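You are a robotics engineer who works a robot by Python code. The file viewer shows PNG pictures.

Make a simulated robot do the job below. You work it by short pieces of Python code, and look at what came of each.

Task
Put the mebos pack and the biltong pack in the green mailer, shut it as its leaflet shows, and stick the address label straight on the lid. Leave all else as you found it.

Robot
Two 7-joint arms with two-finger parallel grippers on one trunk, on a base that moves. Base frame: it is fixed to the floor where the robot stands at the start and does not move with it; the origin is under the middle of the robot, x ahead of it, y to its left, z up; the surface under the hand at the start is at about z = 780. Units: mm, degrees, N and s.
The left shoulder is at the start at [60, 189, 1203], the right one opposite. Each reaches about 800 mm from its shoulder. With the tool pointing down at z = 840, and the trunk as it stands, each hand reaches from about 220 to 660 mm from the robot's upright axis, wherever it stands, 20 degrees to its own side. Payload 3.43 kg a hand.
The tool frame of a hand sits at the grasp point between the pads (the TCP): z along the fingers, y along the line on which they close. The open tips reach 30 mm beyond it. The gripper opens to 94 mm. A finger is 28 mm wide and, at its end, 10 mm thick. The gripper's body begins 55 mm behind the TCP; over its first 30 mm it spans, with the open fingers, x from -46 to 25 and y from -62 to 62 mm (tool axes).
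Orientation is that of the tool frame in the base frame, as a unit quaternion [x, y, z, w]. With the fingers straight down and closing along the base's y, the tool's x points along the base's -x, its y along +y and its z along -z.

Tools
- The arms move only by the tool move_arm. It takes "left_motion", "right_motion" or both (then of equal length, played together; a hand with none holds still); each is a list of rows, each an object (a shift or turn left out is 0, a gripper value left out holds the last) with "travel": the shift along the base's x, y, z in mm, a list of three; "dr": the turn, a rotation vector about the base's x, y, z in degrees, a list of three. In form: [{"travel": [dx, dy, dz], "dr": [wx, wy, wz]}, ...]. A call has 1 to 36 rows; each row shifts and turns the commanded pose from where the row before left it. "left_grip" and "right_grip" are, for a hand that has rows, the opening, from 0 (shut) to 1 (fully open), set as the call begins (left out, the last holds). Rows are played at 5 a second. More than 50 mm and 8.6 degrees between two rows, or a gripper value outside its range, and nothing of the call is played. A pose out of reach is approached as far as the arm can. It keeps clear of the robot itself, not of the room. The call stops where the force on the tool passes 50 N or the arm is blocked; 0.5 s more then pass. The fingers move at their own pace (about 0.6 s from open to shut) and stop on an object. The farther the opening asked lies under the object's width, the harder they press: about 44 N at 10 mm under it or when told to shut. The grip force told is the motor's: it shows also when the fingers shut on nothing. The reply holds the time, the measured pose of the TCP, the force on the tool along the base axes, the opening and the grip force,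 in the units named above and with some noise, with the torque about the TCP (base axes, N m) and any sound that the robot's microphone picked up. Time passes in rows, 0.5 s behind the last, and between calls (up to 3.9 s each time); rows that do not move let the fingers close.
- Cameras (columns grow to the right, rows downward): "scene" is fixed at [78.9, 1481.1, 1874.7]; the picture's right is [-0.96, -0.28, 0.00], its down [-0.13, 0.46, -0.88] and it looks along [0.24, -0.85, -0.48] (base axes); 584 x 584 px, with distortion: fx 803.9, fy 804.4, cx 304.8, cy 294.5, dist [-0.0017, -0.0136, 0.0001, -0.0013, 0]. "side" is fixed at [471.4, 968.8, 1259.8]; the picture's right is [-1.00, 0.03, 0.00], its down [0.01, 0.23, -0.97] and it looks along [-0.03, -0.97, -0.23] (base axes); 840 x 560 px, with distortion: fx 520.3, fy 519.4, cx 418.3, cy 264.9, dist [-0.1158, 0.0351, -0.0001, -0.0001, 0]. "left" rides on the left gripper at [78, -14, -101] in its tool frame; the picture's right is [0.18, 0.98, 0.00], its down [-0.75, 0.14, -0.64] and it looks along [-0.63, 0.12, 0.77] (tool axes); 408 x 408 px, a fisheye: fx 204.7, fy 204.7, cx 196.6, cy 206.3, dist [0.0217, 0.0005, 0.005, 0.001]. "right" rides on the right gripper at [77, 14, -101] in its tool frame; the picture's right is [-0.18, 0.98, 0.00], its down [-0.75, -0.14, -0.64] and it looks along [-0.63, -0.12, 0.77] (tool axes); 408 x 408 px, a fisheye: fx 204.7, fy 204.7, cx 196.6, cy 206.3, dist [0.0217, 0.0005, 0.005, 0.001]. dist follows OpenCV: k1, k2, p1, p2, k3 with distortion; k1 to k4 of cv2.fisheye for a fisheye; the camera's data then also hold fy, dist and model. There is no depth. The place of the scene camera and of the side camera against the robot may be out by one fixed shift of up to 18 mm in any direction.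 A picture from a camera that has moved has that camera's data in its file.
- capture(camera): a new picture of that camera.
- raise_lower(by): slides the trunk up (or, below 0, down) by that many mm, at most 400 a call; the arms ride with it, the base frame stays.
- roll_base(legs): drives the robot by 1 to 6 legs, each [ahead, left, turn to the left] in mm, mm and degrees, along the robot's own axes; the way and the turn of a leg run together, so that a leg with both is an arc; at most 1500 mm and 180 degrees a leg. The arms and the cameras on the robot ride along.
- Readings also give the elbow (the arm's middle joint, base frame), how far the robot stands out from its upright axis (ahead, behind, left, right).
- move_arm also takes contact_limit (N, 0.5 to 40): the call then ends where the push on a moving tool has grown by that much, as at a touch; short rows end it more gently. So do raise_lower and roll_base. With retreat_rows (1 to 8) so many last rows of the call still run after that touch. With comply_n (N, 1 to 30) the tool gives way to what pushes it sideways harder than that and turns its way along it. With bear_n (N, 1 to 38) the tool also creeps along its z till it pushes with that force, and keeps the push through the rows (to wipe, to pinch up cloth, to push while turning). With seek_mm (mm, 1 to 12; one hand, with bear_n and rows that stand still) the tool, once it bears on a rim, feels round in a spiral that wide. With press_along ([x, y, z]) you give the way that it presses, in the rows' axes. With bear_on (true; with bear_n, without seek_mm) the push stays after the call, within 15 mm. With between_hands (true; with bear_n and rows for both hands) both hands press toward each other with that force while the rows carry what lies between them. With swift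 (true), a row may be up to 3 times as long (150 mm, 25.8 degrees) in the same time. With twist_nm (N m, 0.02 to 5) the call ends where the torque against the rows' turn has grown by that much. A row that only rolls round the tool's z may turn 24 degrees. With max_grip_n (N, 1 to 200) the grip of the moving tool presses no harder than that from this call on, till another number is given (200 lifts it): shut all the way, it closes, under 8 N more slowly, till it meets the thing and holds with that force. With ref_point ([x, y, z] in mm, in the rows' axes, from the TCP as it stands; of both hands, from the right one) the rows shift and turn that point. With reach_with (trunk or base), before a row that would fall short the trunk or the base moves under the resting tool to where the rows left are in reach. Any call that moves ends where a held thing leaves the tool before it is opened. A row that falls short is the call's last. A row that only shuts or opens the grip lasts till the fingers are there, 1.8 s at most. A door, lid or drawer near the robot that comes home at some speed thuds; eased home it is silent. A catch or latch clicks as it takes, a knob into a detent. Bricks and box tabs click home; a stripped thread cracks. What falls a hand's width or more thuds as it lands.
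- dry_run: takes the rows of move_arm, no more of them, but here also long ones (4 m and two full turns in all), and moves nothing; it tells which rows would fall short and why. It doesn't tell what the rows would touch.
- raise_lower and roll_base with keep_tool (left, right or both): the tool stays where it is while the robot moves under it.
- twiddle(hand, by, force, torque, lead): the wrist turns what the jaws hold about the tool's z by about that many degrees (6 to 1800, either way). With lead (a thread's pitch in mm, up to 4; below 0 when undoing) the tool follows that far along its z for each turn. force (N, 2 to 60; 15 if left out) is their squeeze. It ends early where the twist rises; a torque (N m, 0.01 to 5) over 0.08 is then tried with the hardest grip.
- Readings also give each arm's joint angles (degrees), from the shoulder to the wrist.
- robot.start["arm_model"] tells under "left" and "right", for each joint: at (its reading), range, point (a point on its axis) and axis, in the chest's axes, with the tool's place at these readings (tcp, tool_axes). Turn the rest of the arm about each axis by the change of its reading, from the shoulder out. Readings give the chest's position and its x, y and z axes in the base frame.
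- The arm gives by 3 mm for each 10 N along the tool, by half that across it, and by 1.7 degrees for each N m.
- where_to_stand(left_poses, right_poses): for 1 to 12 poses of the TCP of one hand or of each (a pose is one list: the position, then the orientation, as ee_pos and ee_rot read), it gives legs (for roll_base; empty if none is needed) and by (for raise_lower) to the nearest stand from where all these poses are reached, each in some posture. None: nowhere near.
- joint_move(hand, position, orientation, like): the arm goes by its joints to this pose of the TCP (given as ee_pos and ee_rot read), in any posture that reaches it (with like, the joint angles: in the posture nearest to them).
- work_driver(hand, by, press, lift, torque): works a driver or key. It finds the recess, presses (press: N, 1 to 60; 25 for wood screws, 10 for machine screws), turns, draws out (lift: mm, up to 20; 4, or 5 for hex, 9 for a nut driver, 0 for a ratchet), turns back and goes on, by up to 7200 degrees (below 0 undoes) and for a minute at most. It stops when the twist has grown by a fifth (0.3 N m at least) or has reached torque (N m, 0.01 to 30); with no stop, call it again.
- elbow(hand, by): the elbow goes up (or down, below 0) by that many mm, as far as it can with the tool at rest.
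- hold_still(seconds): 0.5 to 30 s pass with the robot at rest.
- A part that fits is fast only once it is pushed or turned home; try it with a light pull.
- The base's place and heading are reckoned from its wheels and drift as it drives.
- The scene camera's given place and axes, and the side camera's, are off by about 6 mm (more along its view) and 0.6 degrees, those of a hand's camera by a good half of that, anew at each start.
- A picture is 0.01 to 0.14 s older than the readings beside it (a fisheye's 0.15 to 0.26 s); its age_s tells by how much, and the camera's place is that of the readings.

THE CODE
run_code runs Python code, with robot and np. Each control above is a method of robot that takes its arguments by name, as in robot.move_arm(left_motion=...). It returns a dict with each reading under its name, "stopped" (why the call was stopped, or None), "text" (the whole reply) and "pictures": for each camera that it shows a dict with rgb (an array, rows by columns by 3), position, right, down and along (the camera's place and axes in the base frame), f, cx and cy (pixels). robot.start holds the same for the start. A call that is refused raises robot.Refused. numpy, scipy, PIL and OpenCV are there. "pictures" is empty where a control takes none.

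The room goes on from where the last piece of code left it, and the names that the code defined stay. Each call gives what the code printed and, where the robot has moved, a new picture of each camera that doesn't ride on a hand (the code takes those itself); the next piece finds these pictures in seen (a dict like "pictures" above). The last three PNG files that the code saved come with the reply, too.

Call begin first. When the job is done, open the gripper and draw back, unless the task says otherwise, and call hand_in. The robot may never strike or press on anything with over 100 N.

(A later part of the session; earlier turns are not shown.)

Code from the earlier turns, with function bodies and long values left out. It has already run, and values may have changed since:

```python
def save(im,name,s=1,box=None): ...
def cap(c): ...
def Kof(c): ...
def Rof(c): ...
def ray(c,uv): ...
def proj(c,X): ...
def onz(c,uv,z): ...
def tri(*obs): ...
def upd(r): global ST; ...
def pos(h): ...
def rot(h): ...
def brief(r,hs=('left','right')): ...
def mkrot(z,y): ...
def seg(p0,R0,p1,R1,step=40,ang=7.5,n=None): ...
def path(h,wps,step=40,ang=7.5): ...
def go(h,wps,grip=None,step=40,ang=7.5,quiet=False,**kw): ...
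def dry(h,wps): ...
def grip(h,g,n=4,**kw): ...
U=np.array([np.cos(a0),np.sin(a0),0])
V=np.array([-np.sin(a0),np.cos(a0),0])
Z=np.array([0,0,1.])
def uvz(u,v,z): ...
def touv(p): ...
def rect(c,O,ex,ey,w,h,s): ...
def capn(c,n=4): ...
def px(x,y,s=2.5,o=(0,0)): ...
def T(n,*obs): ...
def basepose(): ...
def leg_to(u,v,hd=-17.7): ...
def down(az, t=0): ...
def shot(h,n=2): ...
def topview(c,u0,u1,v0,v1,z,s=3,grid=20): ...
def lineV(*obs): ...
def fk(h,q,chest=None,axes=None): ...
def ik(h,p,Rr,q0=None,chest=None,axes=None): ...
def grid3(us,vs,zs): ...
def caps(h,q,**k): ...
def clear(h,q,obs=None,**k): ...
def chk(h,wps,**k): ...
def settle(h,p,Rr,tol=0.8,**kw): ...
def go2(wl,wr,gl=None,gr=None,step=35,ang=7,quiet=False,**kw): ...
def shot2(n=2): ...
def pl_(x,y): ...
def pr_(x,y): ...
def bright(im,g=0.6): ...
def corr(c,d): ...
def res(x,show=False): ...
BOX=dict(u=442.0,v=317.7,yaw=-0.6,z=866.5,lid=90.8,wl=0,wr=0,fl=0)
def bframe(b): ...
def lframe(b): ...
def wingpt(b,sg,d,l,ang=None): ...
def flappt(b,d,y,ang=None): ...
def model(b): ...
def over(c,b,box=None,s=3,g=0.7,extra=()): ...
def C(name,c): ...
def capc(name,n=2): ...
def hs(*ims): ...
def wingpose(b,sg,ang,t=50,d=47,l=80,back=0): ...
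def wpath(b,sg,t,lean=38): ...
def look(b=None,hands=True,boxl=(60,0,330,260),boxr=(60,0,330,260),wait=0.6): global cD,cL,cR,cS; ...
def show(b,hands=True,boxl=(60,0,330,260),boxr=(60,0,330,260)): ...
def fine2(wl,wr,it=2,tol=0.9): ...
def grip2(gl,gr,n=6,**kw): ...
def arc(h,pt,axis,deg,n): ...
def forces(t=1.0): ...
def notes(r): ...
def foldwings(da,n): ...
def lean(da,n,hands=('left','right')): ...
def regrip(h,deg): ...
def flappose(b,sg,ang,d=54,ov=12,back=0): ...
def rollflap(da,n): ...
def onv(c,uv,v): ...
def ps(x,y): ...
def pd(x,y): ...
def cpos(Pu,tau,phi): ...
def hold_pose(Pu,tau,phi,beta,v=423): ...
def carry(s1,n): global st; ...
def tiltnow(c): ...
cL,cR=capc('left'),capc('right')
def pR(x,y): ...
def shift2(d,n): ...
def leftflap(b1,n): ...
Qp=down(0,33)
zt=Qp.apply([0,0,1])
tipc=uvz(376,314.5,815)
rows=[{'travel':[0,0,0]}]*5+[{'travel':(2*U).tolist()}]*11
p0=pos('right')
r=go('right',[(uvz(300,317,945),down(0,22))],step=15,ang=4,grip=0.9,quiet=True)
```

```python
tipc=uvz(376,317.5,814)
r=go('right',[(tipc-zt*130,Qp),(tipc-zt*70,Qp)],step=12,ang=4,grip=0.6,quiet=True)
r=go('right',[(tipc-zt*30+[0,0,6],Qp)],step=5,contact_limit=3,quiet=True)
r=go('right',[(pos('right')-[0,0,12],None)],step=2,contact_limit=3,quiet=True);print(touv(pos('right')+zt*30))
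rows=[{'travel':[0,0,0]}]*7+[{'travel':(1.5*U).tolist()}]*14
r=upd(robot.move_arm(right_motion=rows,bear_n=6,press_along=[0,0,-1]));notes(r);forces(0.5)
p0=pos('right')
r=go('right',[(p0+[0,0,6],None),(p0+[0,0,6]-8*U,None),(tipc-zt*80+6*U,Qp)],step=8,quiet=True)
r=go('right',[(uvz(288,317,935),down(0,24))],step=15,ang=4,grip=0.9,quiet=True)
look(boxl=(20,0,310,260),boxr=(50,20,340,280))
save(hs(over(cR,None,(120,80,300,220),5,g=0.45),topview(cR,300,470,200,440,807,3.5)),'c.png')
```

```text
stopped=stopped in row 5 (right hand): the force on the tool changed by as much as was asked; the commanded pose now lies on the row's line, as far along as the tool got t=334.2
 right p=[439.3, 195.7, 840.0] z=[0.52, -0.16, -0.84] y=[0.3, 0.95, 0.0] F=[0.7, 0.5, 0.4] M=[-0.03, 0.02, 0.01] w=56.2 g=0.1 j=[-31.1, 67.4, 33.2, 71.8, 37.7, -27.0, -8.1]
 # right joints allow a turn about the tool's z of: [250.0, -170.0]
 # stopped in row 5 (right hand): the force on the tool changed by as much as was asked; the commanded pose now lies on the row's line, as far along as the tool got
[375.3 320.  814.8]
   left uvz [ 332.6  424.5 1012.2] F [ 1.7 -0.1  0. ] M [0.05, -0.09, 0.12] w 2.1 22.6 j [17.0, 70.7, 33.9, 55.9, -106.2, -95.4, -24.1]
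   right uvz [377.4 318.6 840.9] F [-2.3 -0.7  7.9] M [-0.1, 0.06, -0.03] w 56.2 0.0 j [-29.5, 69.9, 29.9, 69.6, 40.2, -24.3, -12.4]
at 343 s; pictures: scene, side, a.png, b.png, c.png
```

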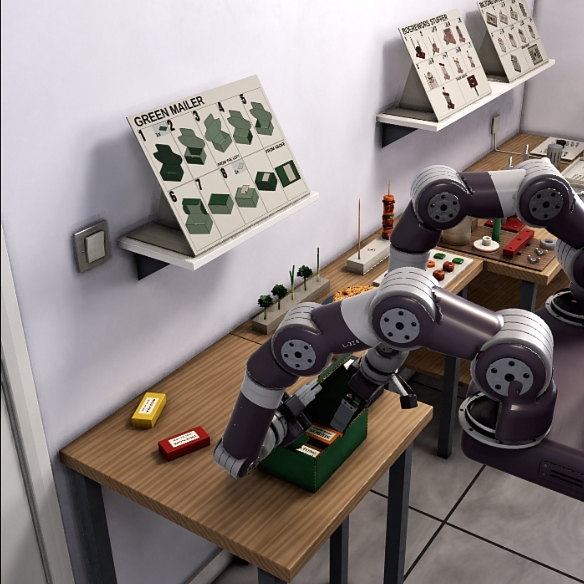

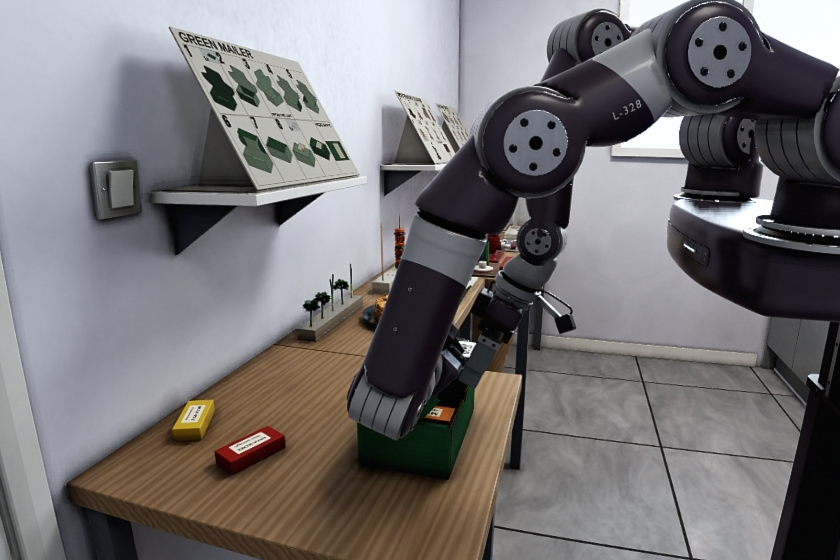

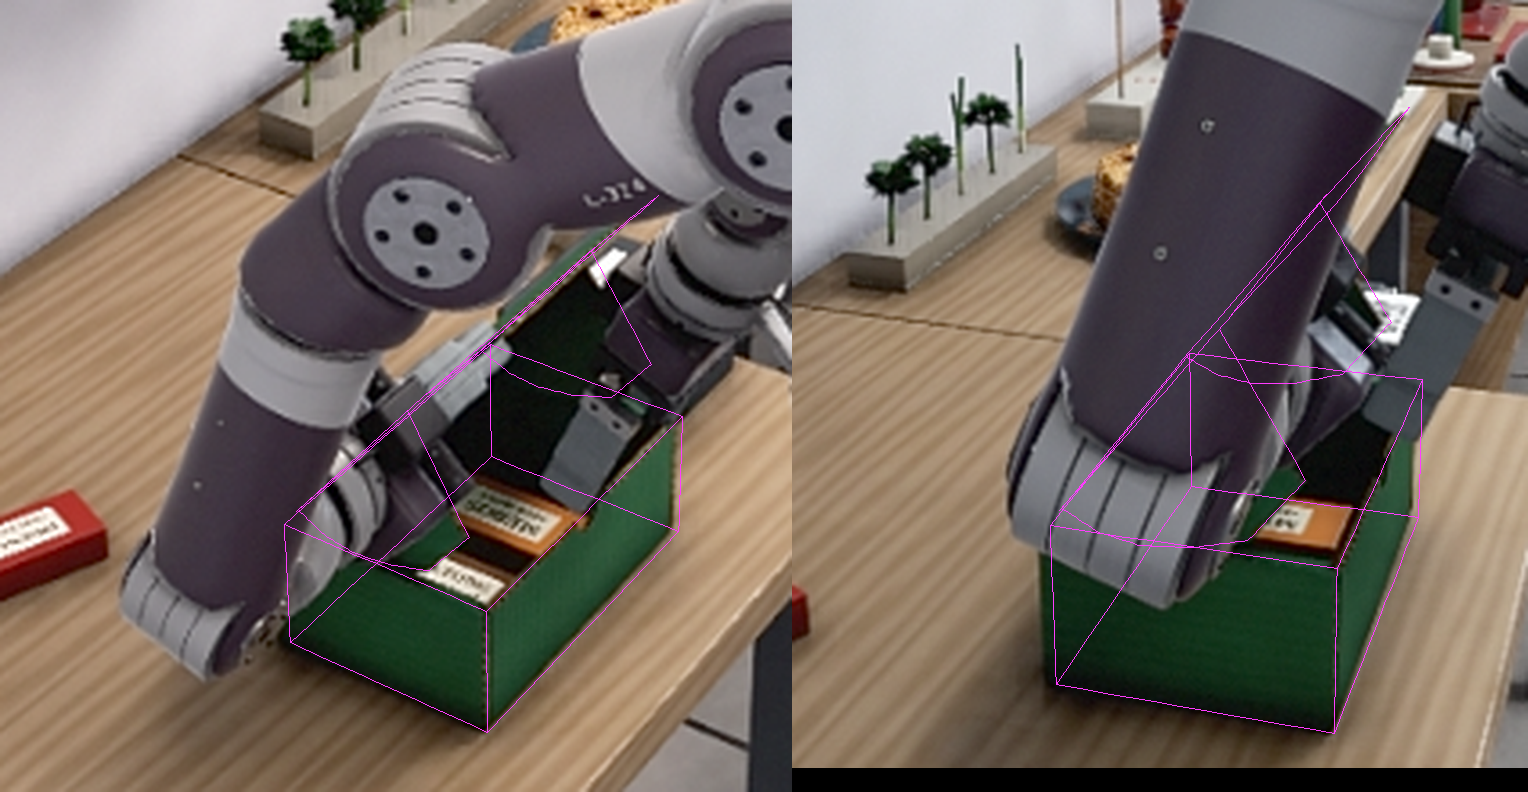

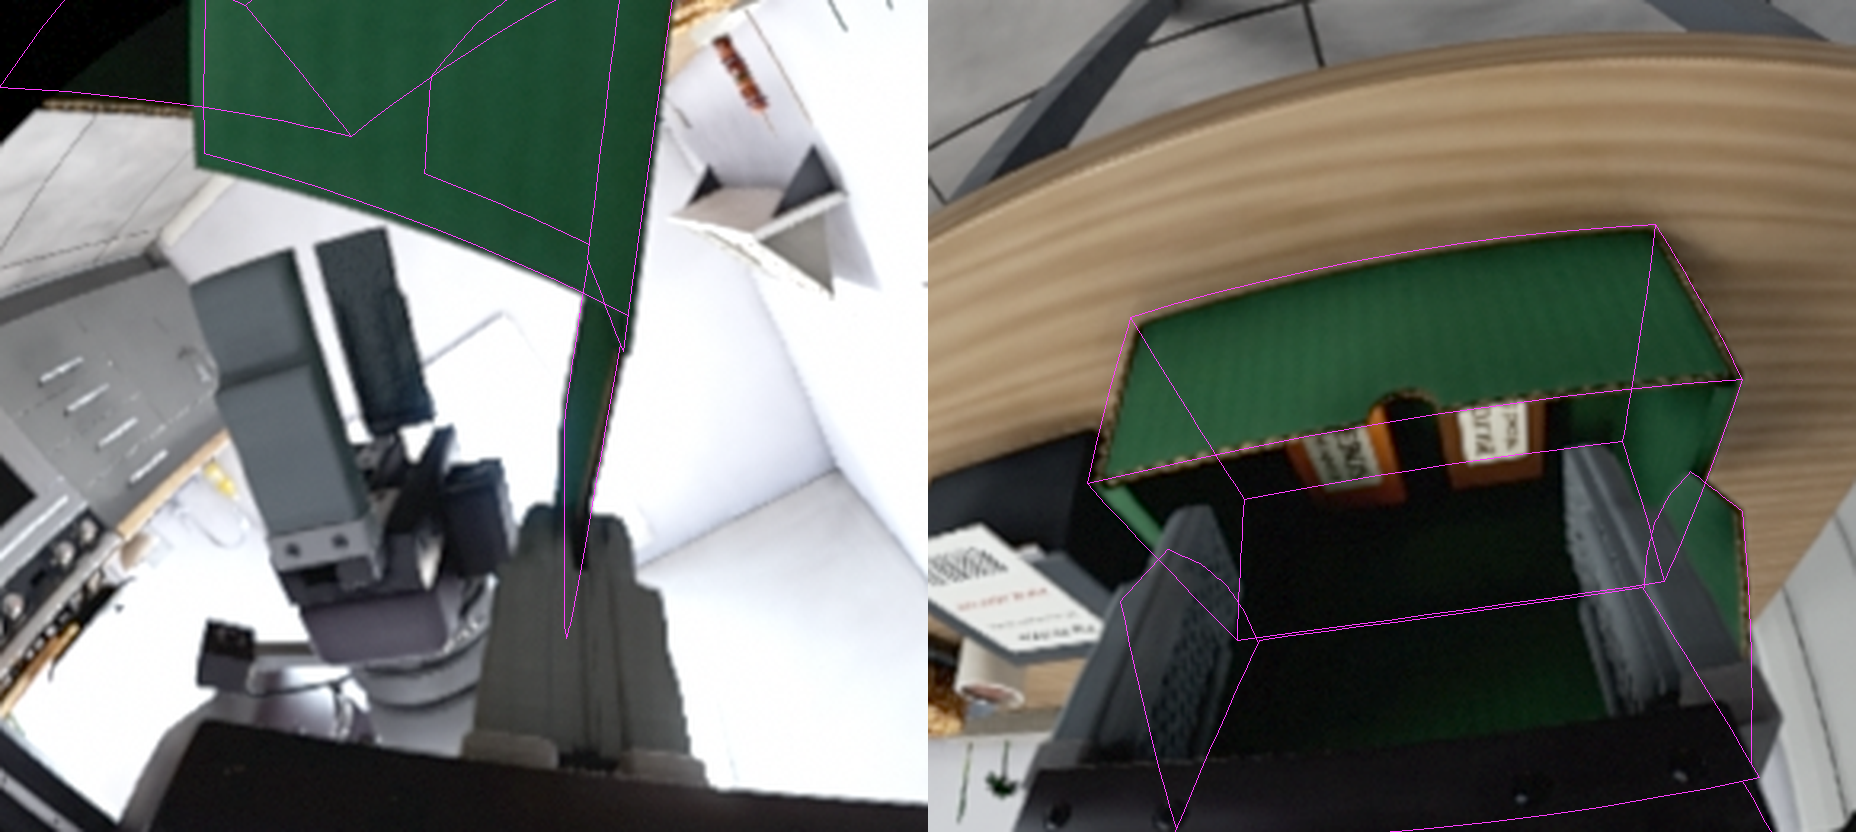

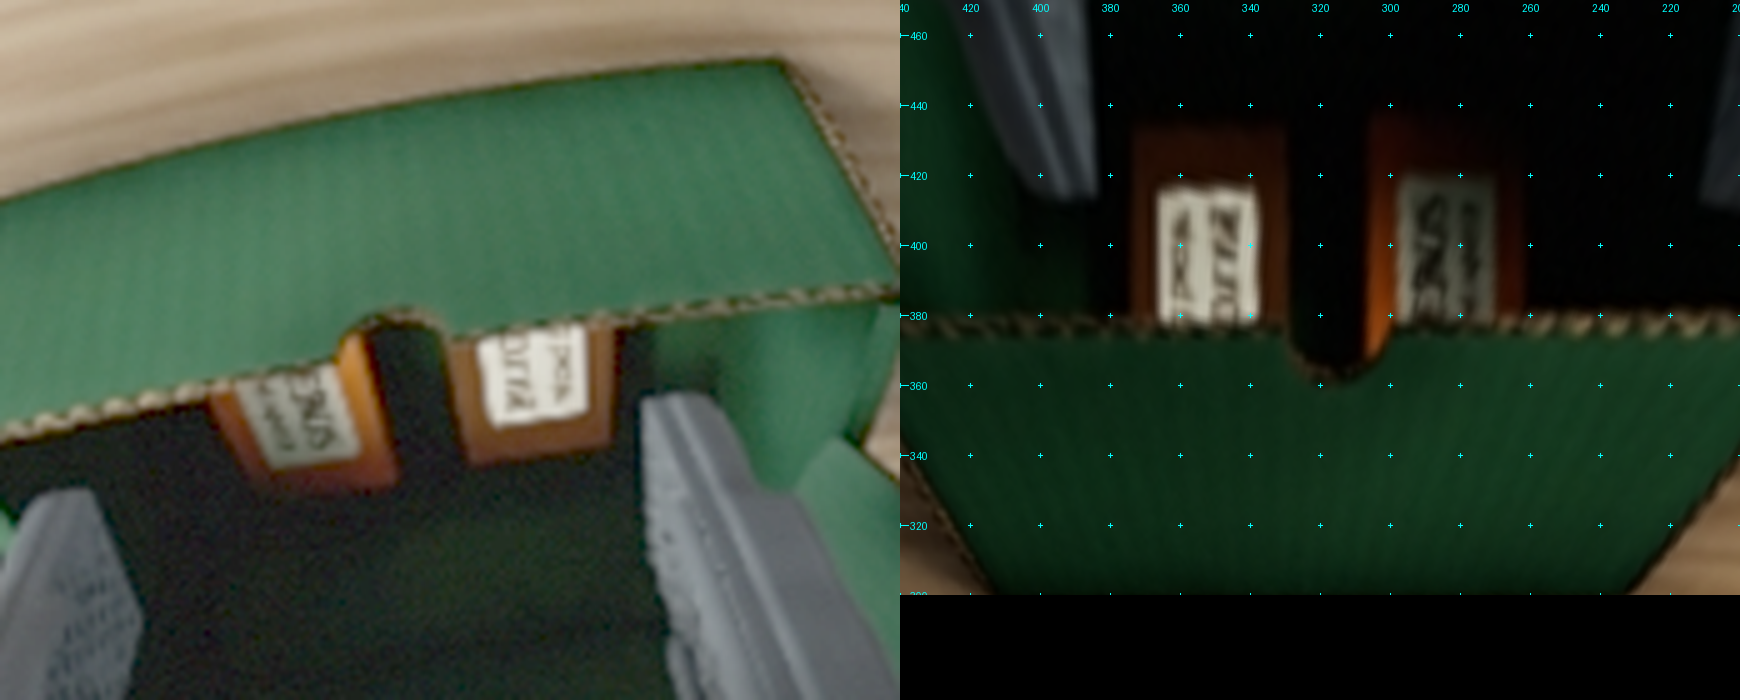

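```python
BOX.update(u=450.2,yaw=0.2,lid=51.7,fl=2)
r=go('right',[(uvz(255,290,935),down(0,28)),(uvz(255,150,960),down(20,28))],step=20,ang=5,grip=0,quiet=True)
r=leftflap(dict(lid=46,fl=12),6)
r=grip('left',0.25,n=5)
look(boxl=(20,0,310,260),boxr=(90,20,380,280),wait=3)
```

```text
left uvz [312.3 424.2 992.4] F [-3.3  1.9  2.9] M [-0.08, -0.14, -0.01] w 2.1 22.4 j [18.0, 71.4, 37.9, 54.3, -107.3, -94.8, -42.9]
   right uvz [255.7 148.9 960.4] F [-0.2  0.2 -0.4] M [0.02, -0.05, 0.05] w 0.1 27.3 j [3.4, 27.6, 51.7, 108.4, -19.1, -34.9, -5.1]
stopped=None t=350.2
 left p=[426.6, 308.9, 992.6] z=[-0.31, -0.95, -0.0] y=[0.5, -0.16, 0.85] F=[0.4, 0.1, 0.6] M=[-0.03, 0.02, 0.0] w=24.1 g=0.0 j=[18.0, 71.3, 38.0, 54.4, -107.3, -94.8, -43.0]
 # left joints allow a turn about the tool's z of: [140.0, -220.0]
at 353 s; pictures: scene, side, a.png, b.png
```

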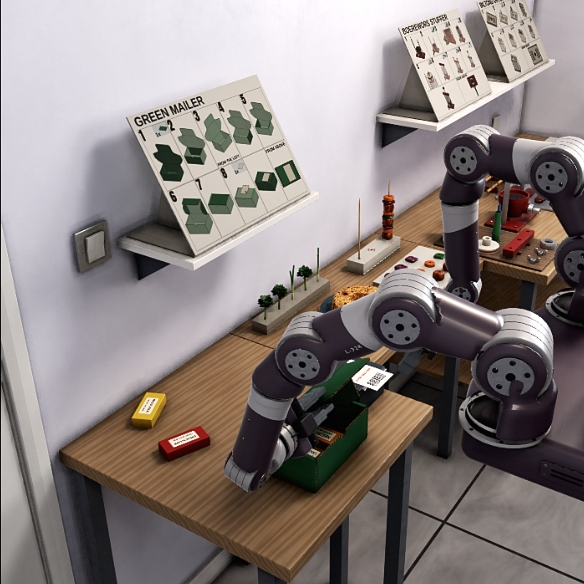

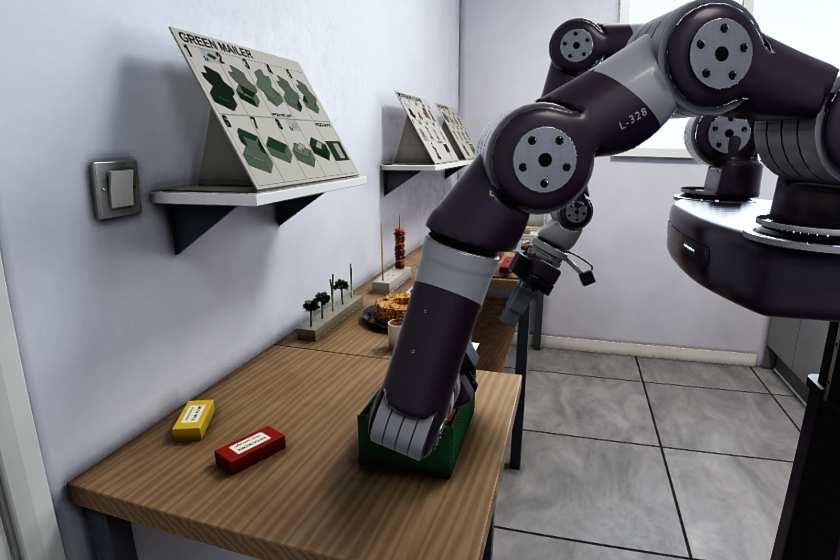

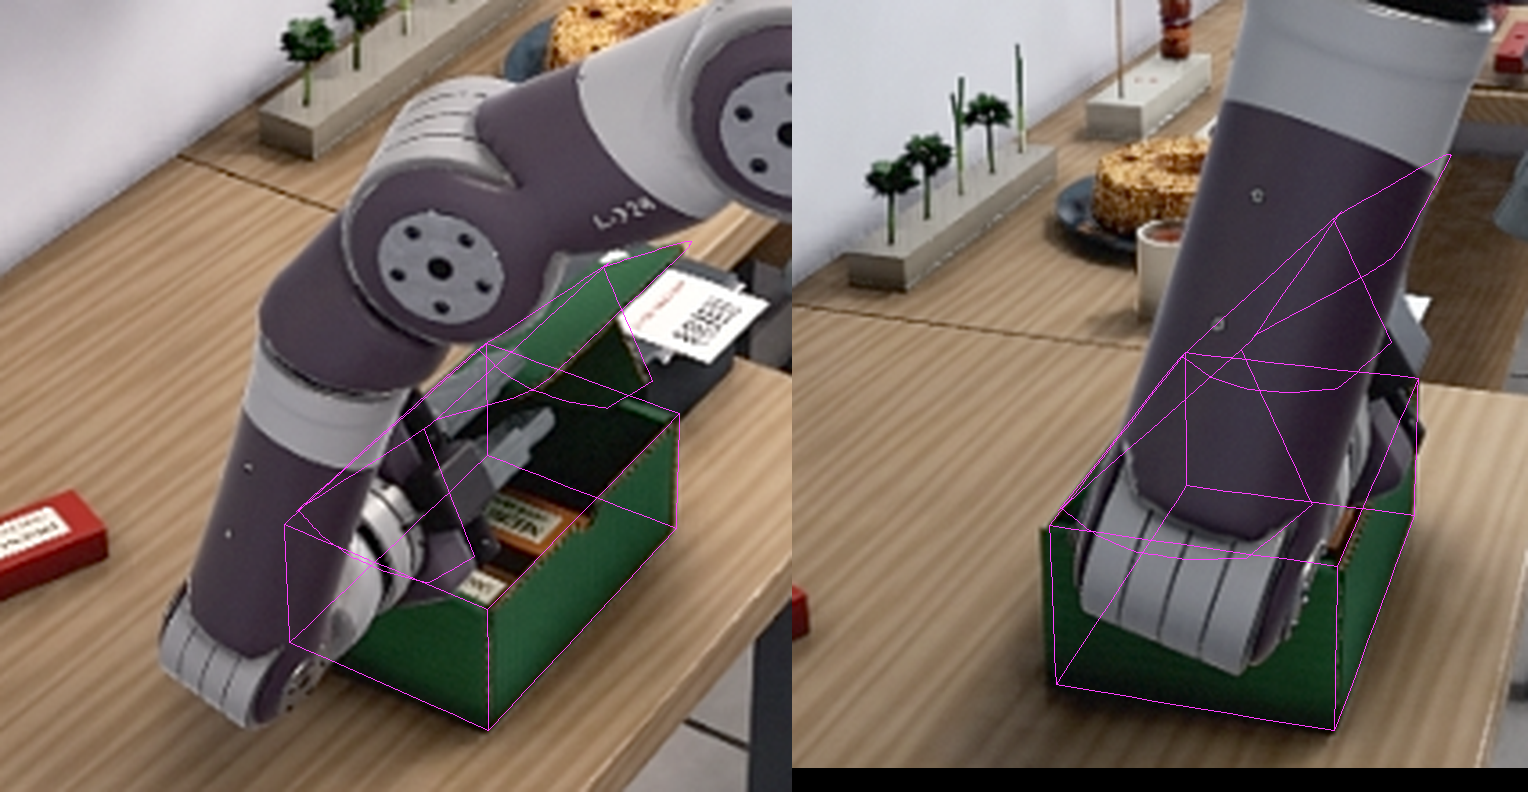

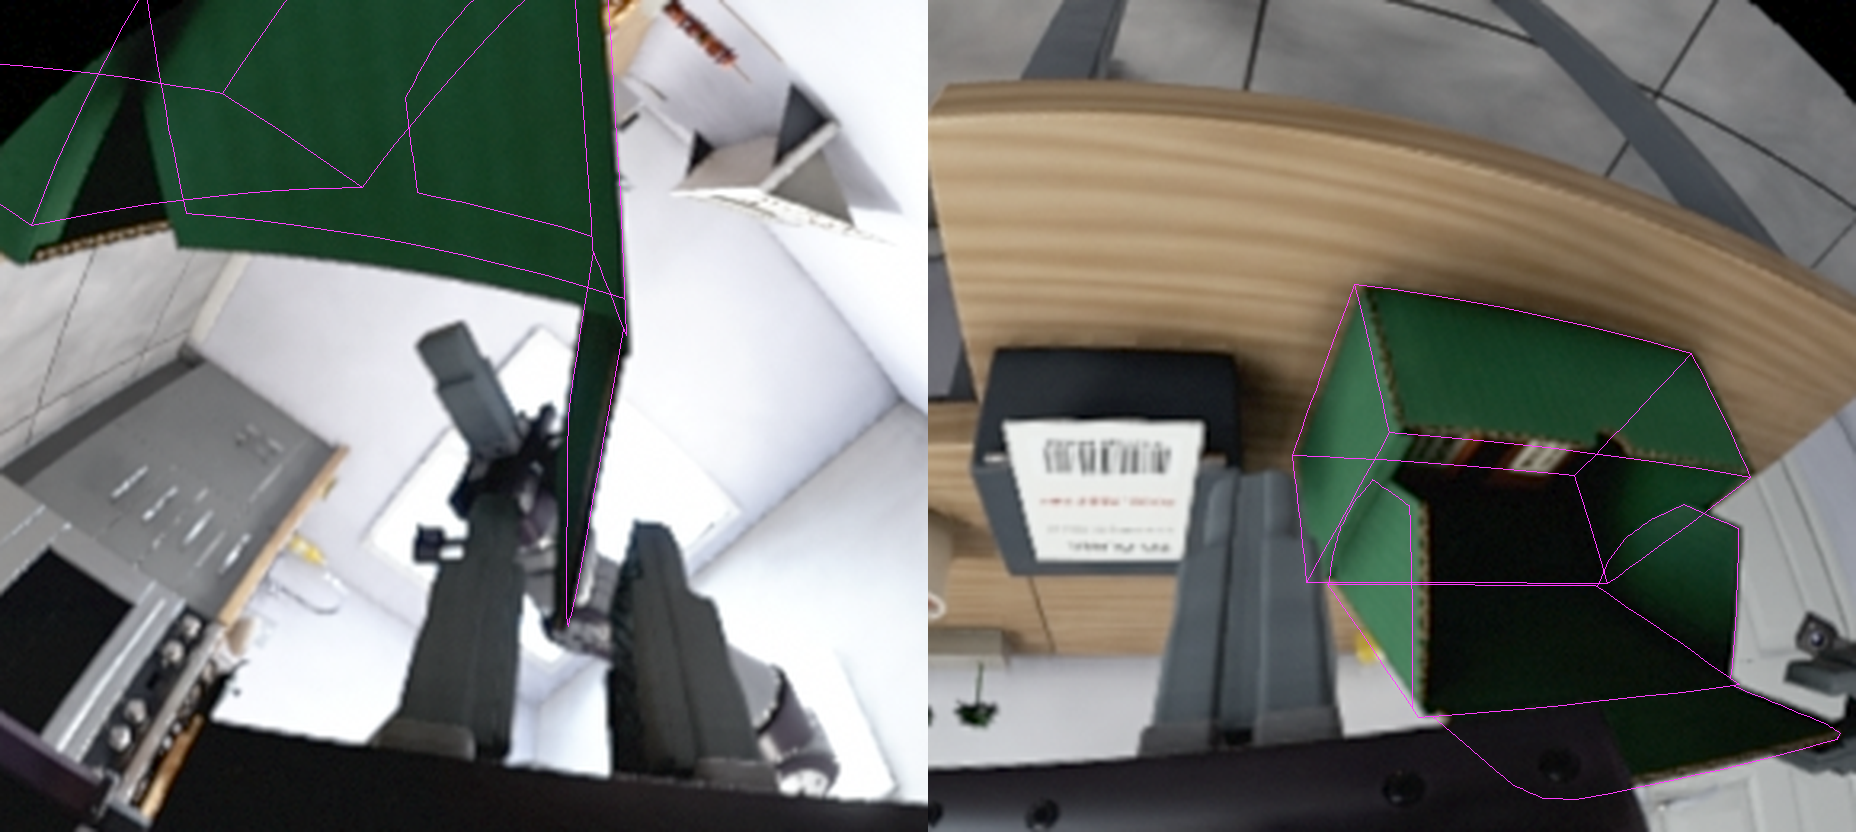

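```python
BOX.update(u=449.3,v=321,yaw=0.2,lid=46,fl=12)
r=grip('left',0,n=9,max_grip_n=25);forces(0.5)
O,el,ev,en=lframe(BOX);_,eu,_=bframe(BOX)
Qh=mkrot(-Z,-eu)
print(Qh.as_matrix().round(2),down(90).as_matrix().round(2))
hp=O+el*14-en*1.5+eu*10-ev*15+30*Z
print(touv(hp))
wps=[(uvz(330,110,1010),down(45,15)),(uvz(450,150,1000),down(80,3)),(hp+60*Z,Qh),(hp+10*Z,Qh)]
dry('right',wps)
r=go('right',wps,step=25,ang=6)
r=go('right',[(hp-8*Z,Qh)],step=2,contact_limit=2.5);print(touv(pos('right')))
look(boxl=(20,0,310,260),boxr=(50,0,340,260))
```

```text
stopped=None t=355.8
 left p=[426.9, 308.8, 992.5] z=[-0.31, -0.95, -0.0] y=[0.5, -0.16, 0.85] F=[0.6, -0.9, -0.2] M=[-0.02, -0.04, 0.02] w=2.1 g=27.6 j=[18.0, 71.3, 38.0, 54.4, -107.3, -94.8, -42.9]
 # left joints allow a turn about the tool's z of: [140.0, -220.0]
   left uvz [312.8 424.  992.5] F [ 0.7 -0.7 -0.4] M [-0.01, 0.01, 0.01] w 2.1 27.0 j [18.0, 71.3, 38.0, 54.4, -107.3, -94.8, -42.9]
   right uvz [256.  148.6 960.3] F [0. 0. 0.] M [0.03, -0.01, 0.0] w 0.1 27.8 j [3.4, 27.5, 51.8, 108.4, -19.1, -35.0, -5.2]
[[-0.3 -0.9 -0. ]
 [-0.9  0.3  0. ]
 [ 0.   0.  -1. ]] [[-0.3 -0.9  0. ]
 [-0.9  0.3  0. ]
 [-0.   0.  -1. ]]
[450.7 306.  907.6]
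right hand would fall short: row 2, 3, 4 (row 2: joint 3, 5 at its end (1 is at the shoulder); short by 45.0 mm and 13.0 degrees; another posture of the arm reaches the last pose; with reach_with the robot looks for a place from which the rows are in reach)
stopped=None t=359.6
 right p=[420.9, 8.8, 1001.3] z=[0.1, 0.1, -0.99] y=[-0.75, 0.66, -0.01] F=[0.1, 0.3, -0.5] M=[-0.02, -0.01, -0.01] w=0.1 g=27.5 j=[2.4, 63.8, -13.4, 99.9, -163.6, -26.9, 96.6]
 # right hand out of reach, approached as far as the arm can: row 10 (row 10: joint 5 at its end (1 is at the shoulder); short by 14.0 mm and 4.0 degrees)
 # right joints allow a turn about the tool's z of: [70.0, -260.0]
stopped=stopped in row 36 (right hand): the force on the tool changed by as much as was asked; the commanded pose now lies on the row's line, as far along as the tool got t=375.1
 right p=[468.0, 91.8, 939.9] z=[0.09, 0.12, -0.99] y=[-0.88, 0.48, -0.02] F=[0.4, -0.2, 0.0] M=[0.01, -0.03, 0.01] w=0.1 g=27.3 j=[-8.5, 75.5, -12.0, 85.5, -163.9, -27.9, 95.1]
 # right joints allow a turn about the tool's z of: [70.0, -260.0]
 # stopped in row 36 (right hand): the force on the tool changed by as much as was asked; the commanded pose now lies on the row's line, as far along as the tool got
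[417.9 229.7 939.9]
at 376 s; pictures: scene, side, a.png, b.png
```

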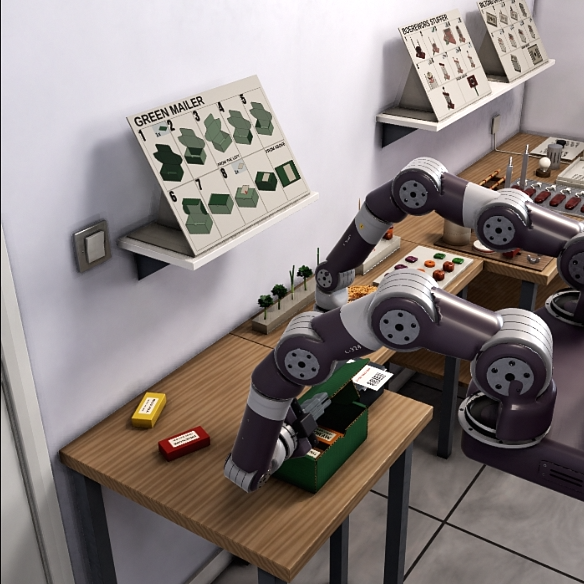

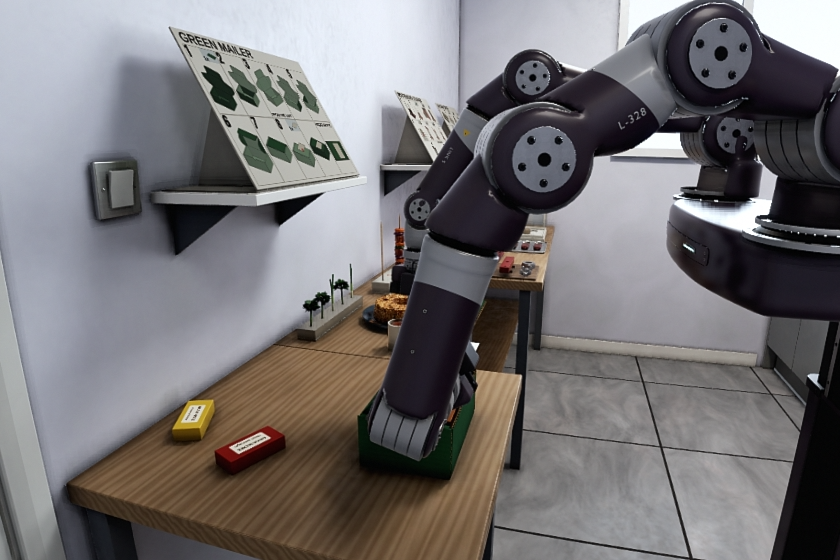

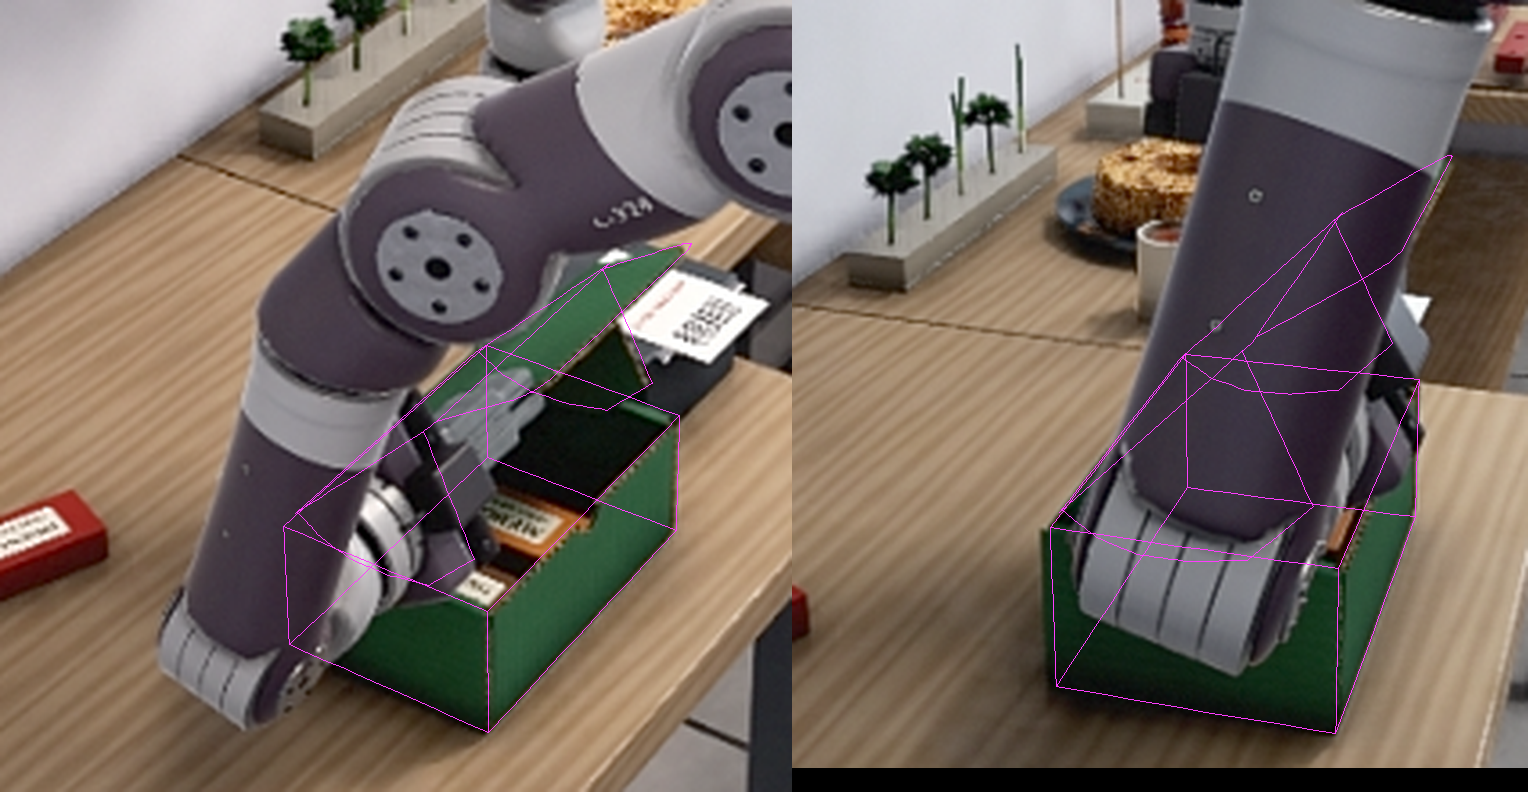

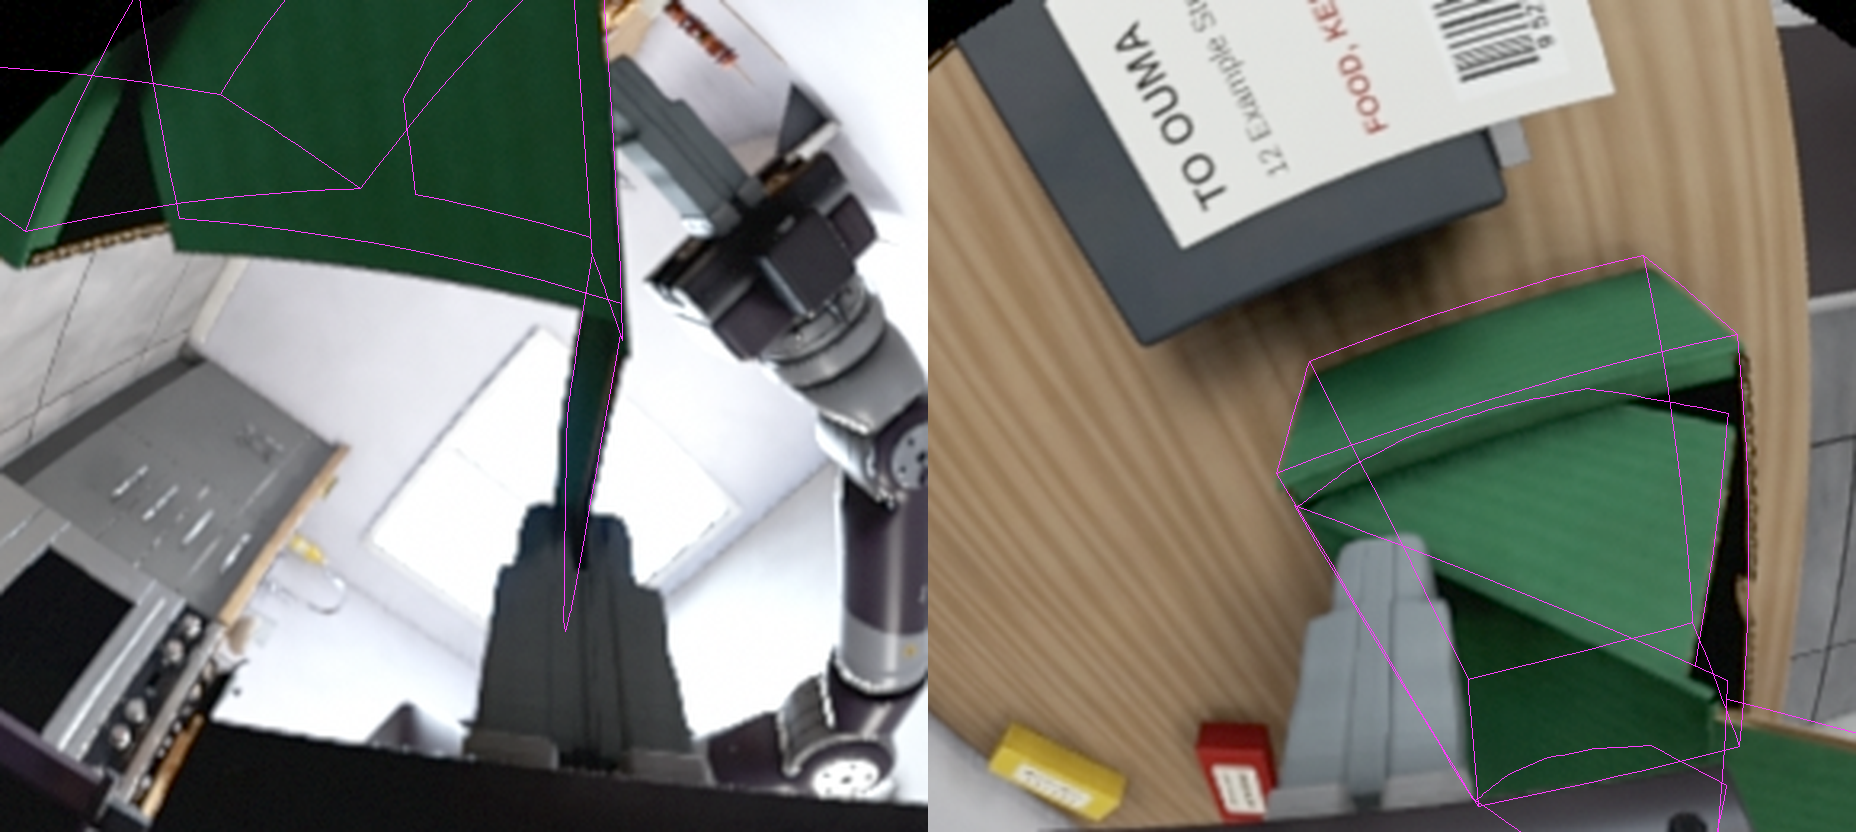

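```python
def okpath(h,wps):
    t=robot.dry_run(**{h+'_motion':path(h,wps,60,12)[:36] if len(path(h,wps,60,12))<=36 else path(h,wps,400,60)})['text']
    if 'every row is in reach' not in t: print('DRY:',t);return False
    return True
def sgo(h,wps,**kw):
    if not okpath(h,wps): raise RuntimeError('not in reach')
    r=go(h,wps,quiet=True,**kw)
    if 'out of reach' in r['text']: brief(r,(h,));raise RuntimeError('fell short')
    return r
r=go('right',[(pos('right')+25*Z-15*V,None)],step=8)
BOX.update(v=323,yaw=0.0)
def lidpress(b,l=70,y=-15,t=25):
    O,el,ev,en=lframe(b);_,eu,_=bframe(b);Q=down(90+b['yaw'],t);x,_,z=Q.as_matrix().T
    return O+el*l+ev*y-en*1.5-13.5*x+9.5*eu-30*z,Q
hp,Qh=lidpress(BOX);print(touv(hp))
wps=[(uvz(420,215,985),Qh),(hp+30*Z,Qh),(hp+8*Z,Qh)]
print(okpath('right',wps+[lidpress(dict(BOX,lid=20)),lidpress(dict(BOX,lid=0))]))
```

```text
stopped=None t=376.8
 right p=[464.8, 74.0, 963.5] z=[0.09, 0.13, -0.99] y=[-0.88, 0.47, -0.02] F=[-0.2, 0.3, 0.0] M=[0.0, 0.02, -0.02] w=0.1 g=27.2 j=[-6.4, 72.0, -12.2, 87.6, -163.7, -30.1, 92.7]
 # right joints allow a turn about the tool's z of: [70.0, -260.0]
[411.3 307.6 950.8]
True
at 377 s; pictures: scene, side
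```

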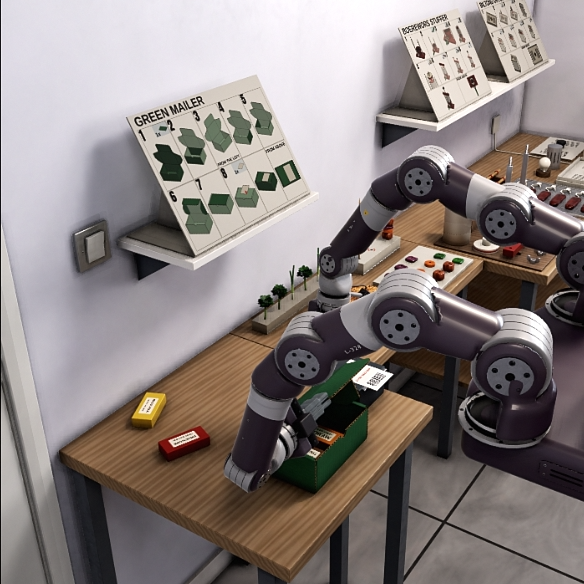

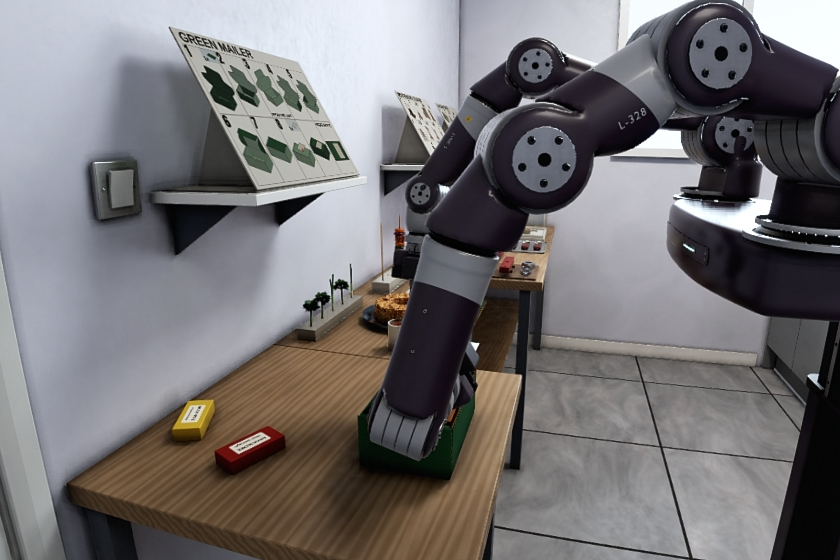

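```python
r=sgo('right',wps,step=15,ang=5)
r=sgo('right',[(hp-8*Z,Qh)],step=1.5,contact_limit=2);print(touv(pos('right')),touv(hp))
forces()
look(boxl=(20,0,310,260),boxr=(50,0,340,260))
```

```text
stopped=stopped in row 9 (right hand): the force on the tool changed by as much as was asked; the commanded pose now lies on the row's line, as far along as the tool got t=382.1
 right p=[485.3, 167.6, 950.1] z=[0.13, 0.4, -0.91] y=[-0.95, 0.31, 0.0] F=[1.2, 0.9, 0.3] M=[0.0, -0.05, 0.0] w=0.1 g=27.4 j=[-11.0, 76.1, -9.9, 81.7, -135.1, -35.7, 63.2]
 # right joints allow a turn about the tool's z of: [100.0, -230.0]
 # stopped in row 9 (right hand): the force on the tool changed by as much as was asked; the commanded pose now lies on the row's line, as far along as the tool got
[411.4 307.2 950.1] [411.3 307.6 950.8]
   left uvz [312.5 424.5 992.5] F [-1.2 -0.6  0.2] M [-0.04, 0.04, -0.03] w 2.1 27.0 j [18.0, 71.2, 38.0, 54.4, -107.5, -94.8, -43.0]
   right uvz [411.4 307.1 950.2] F [ 1.   0.5 -0.4] M [0.06, 0.02, -0.03] w 0.1 27.5 j [-11.0, 76.1, -9.9, 81.7, -135.1, -35.7, 63.2]
at 384 s; pictures: scene, side, a.png, b.png
```

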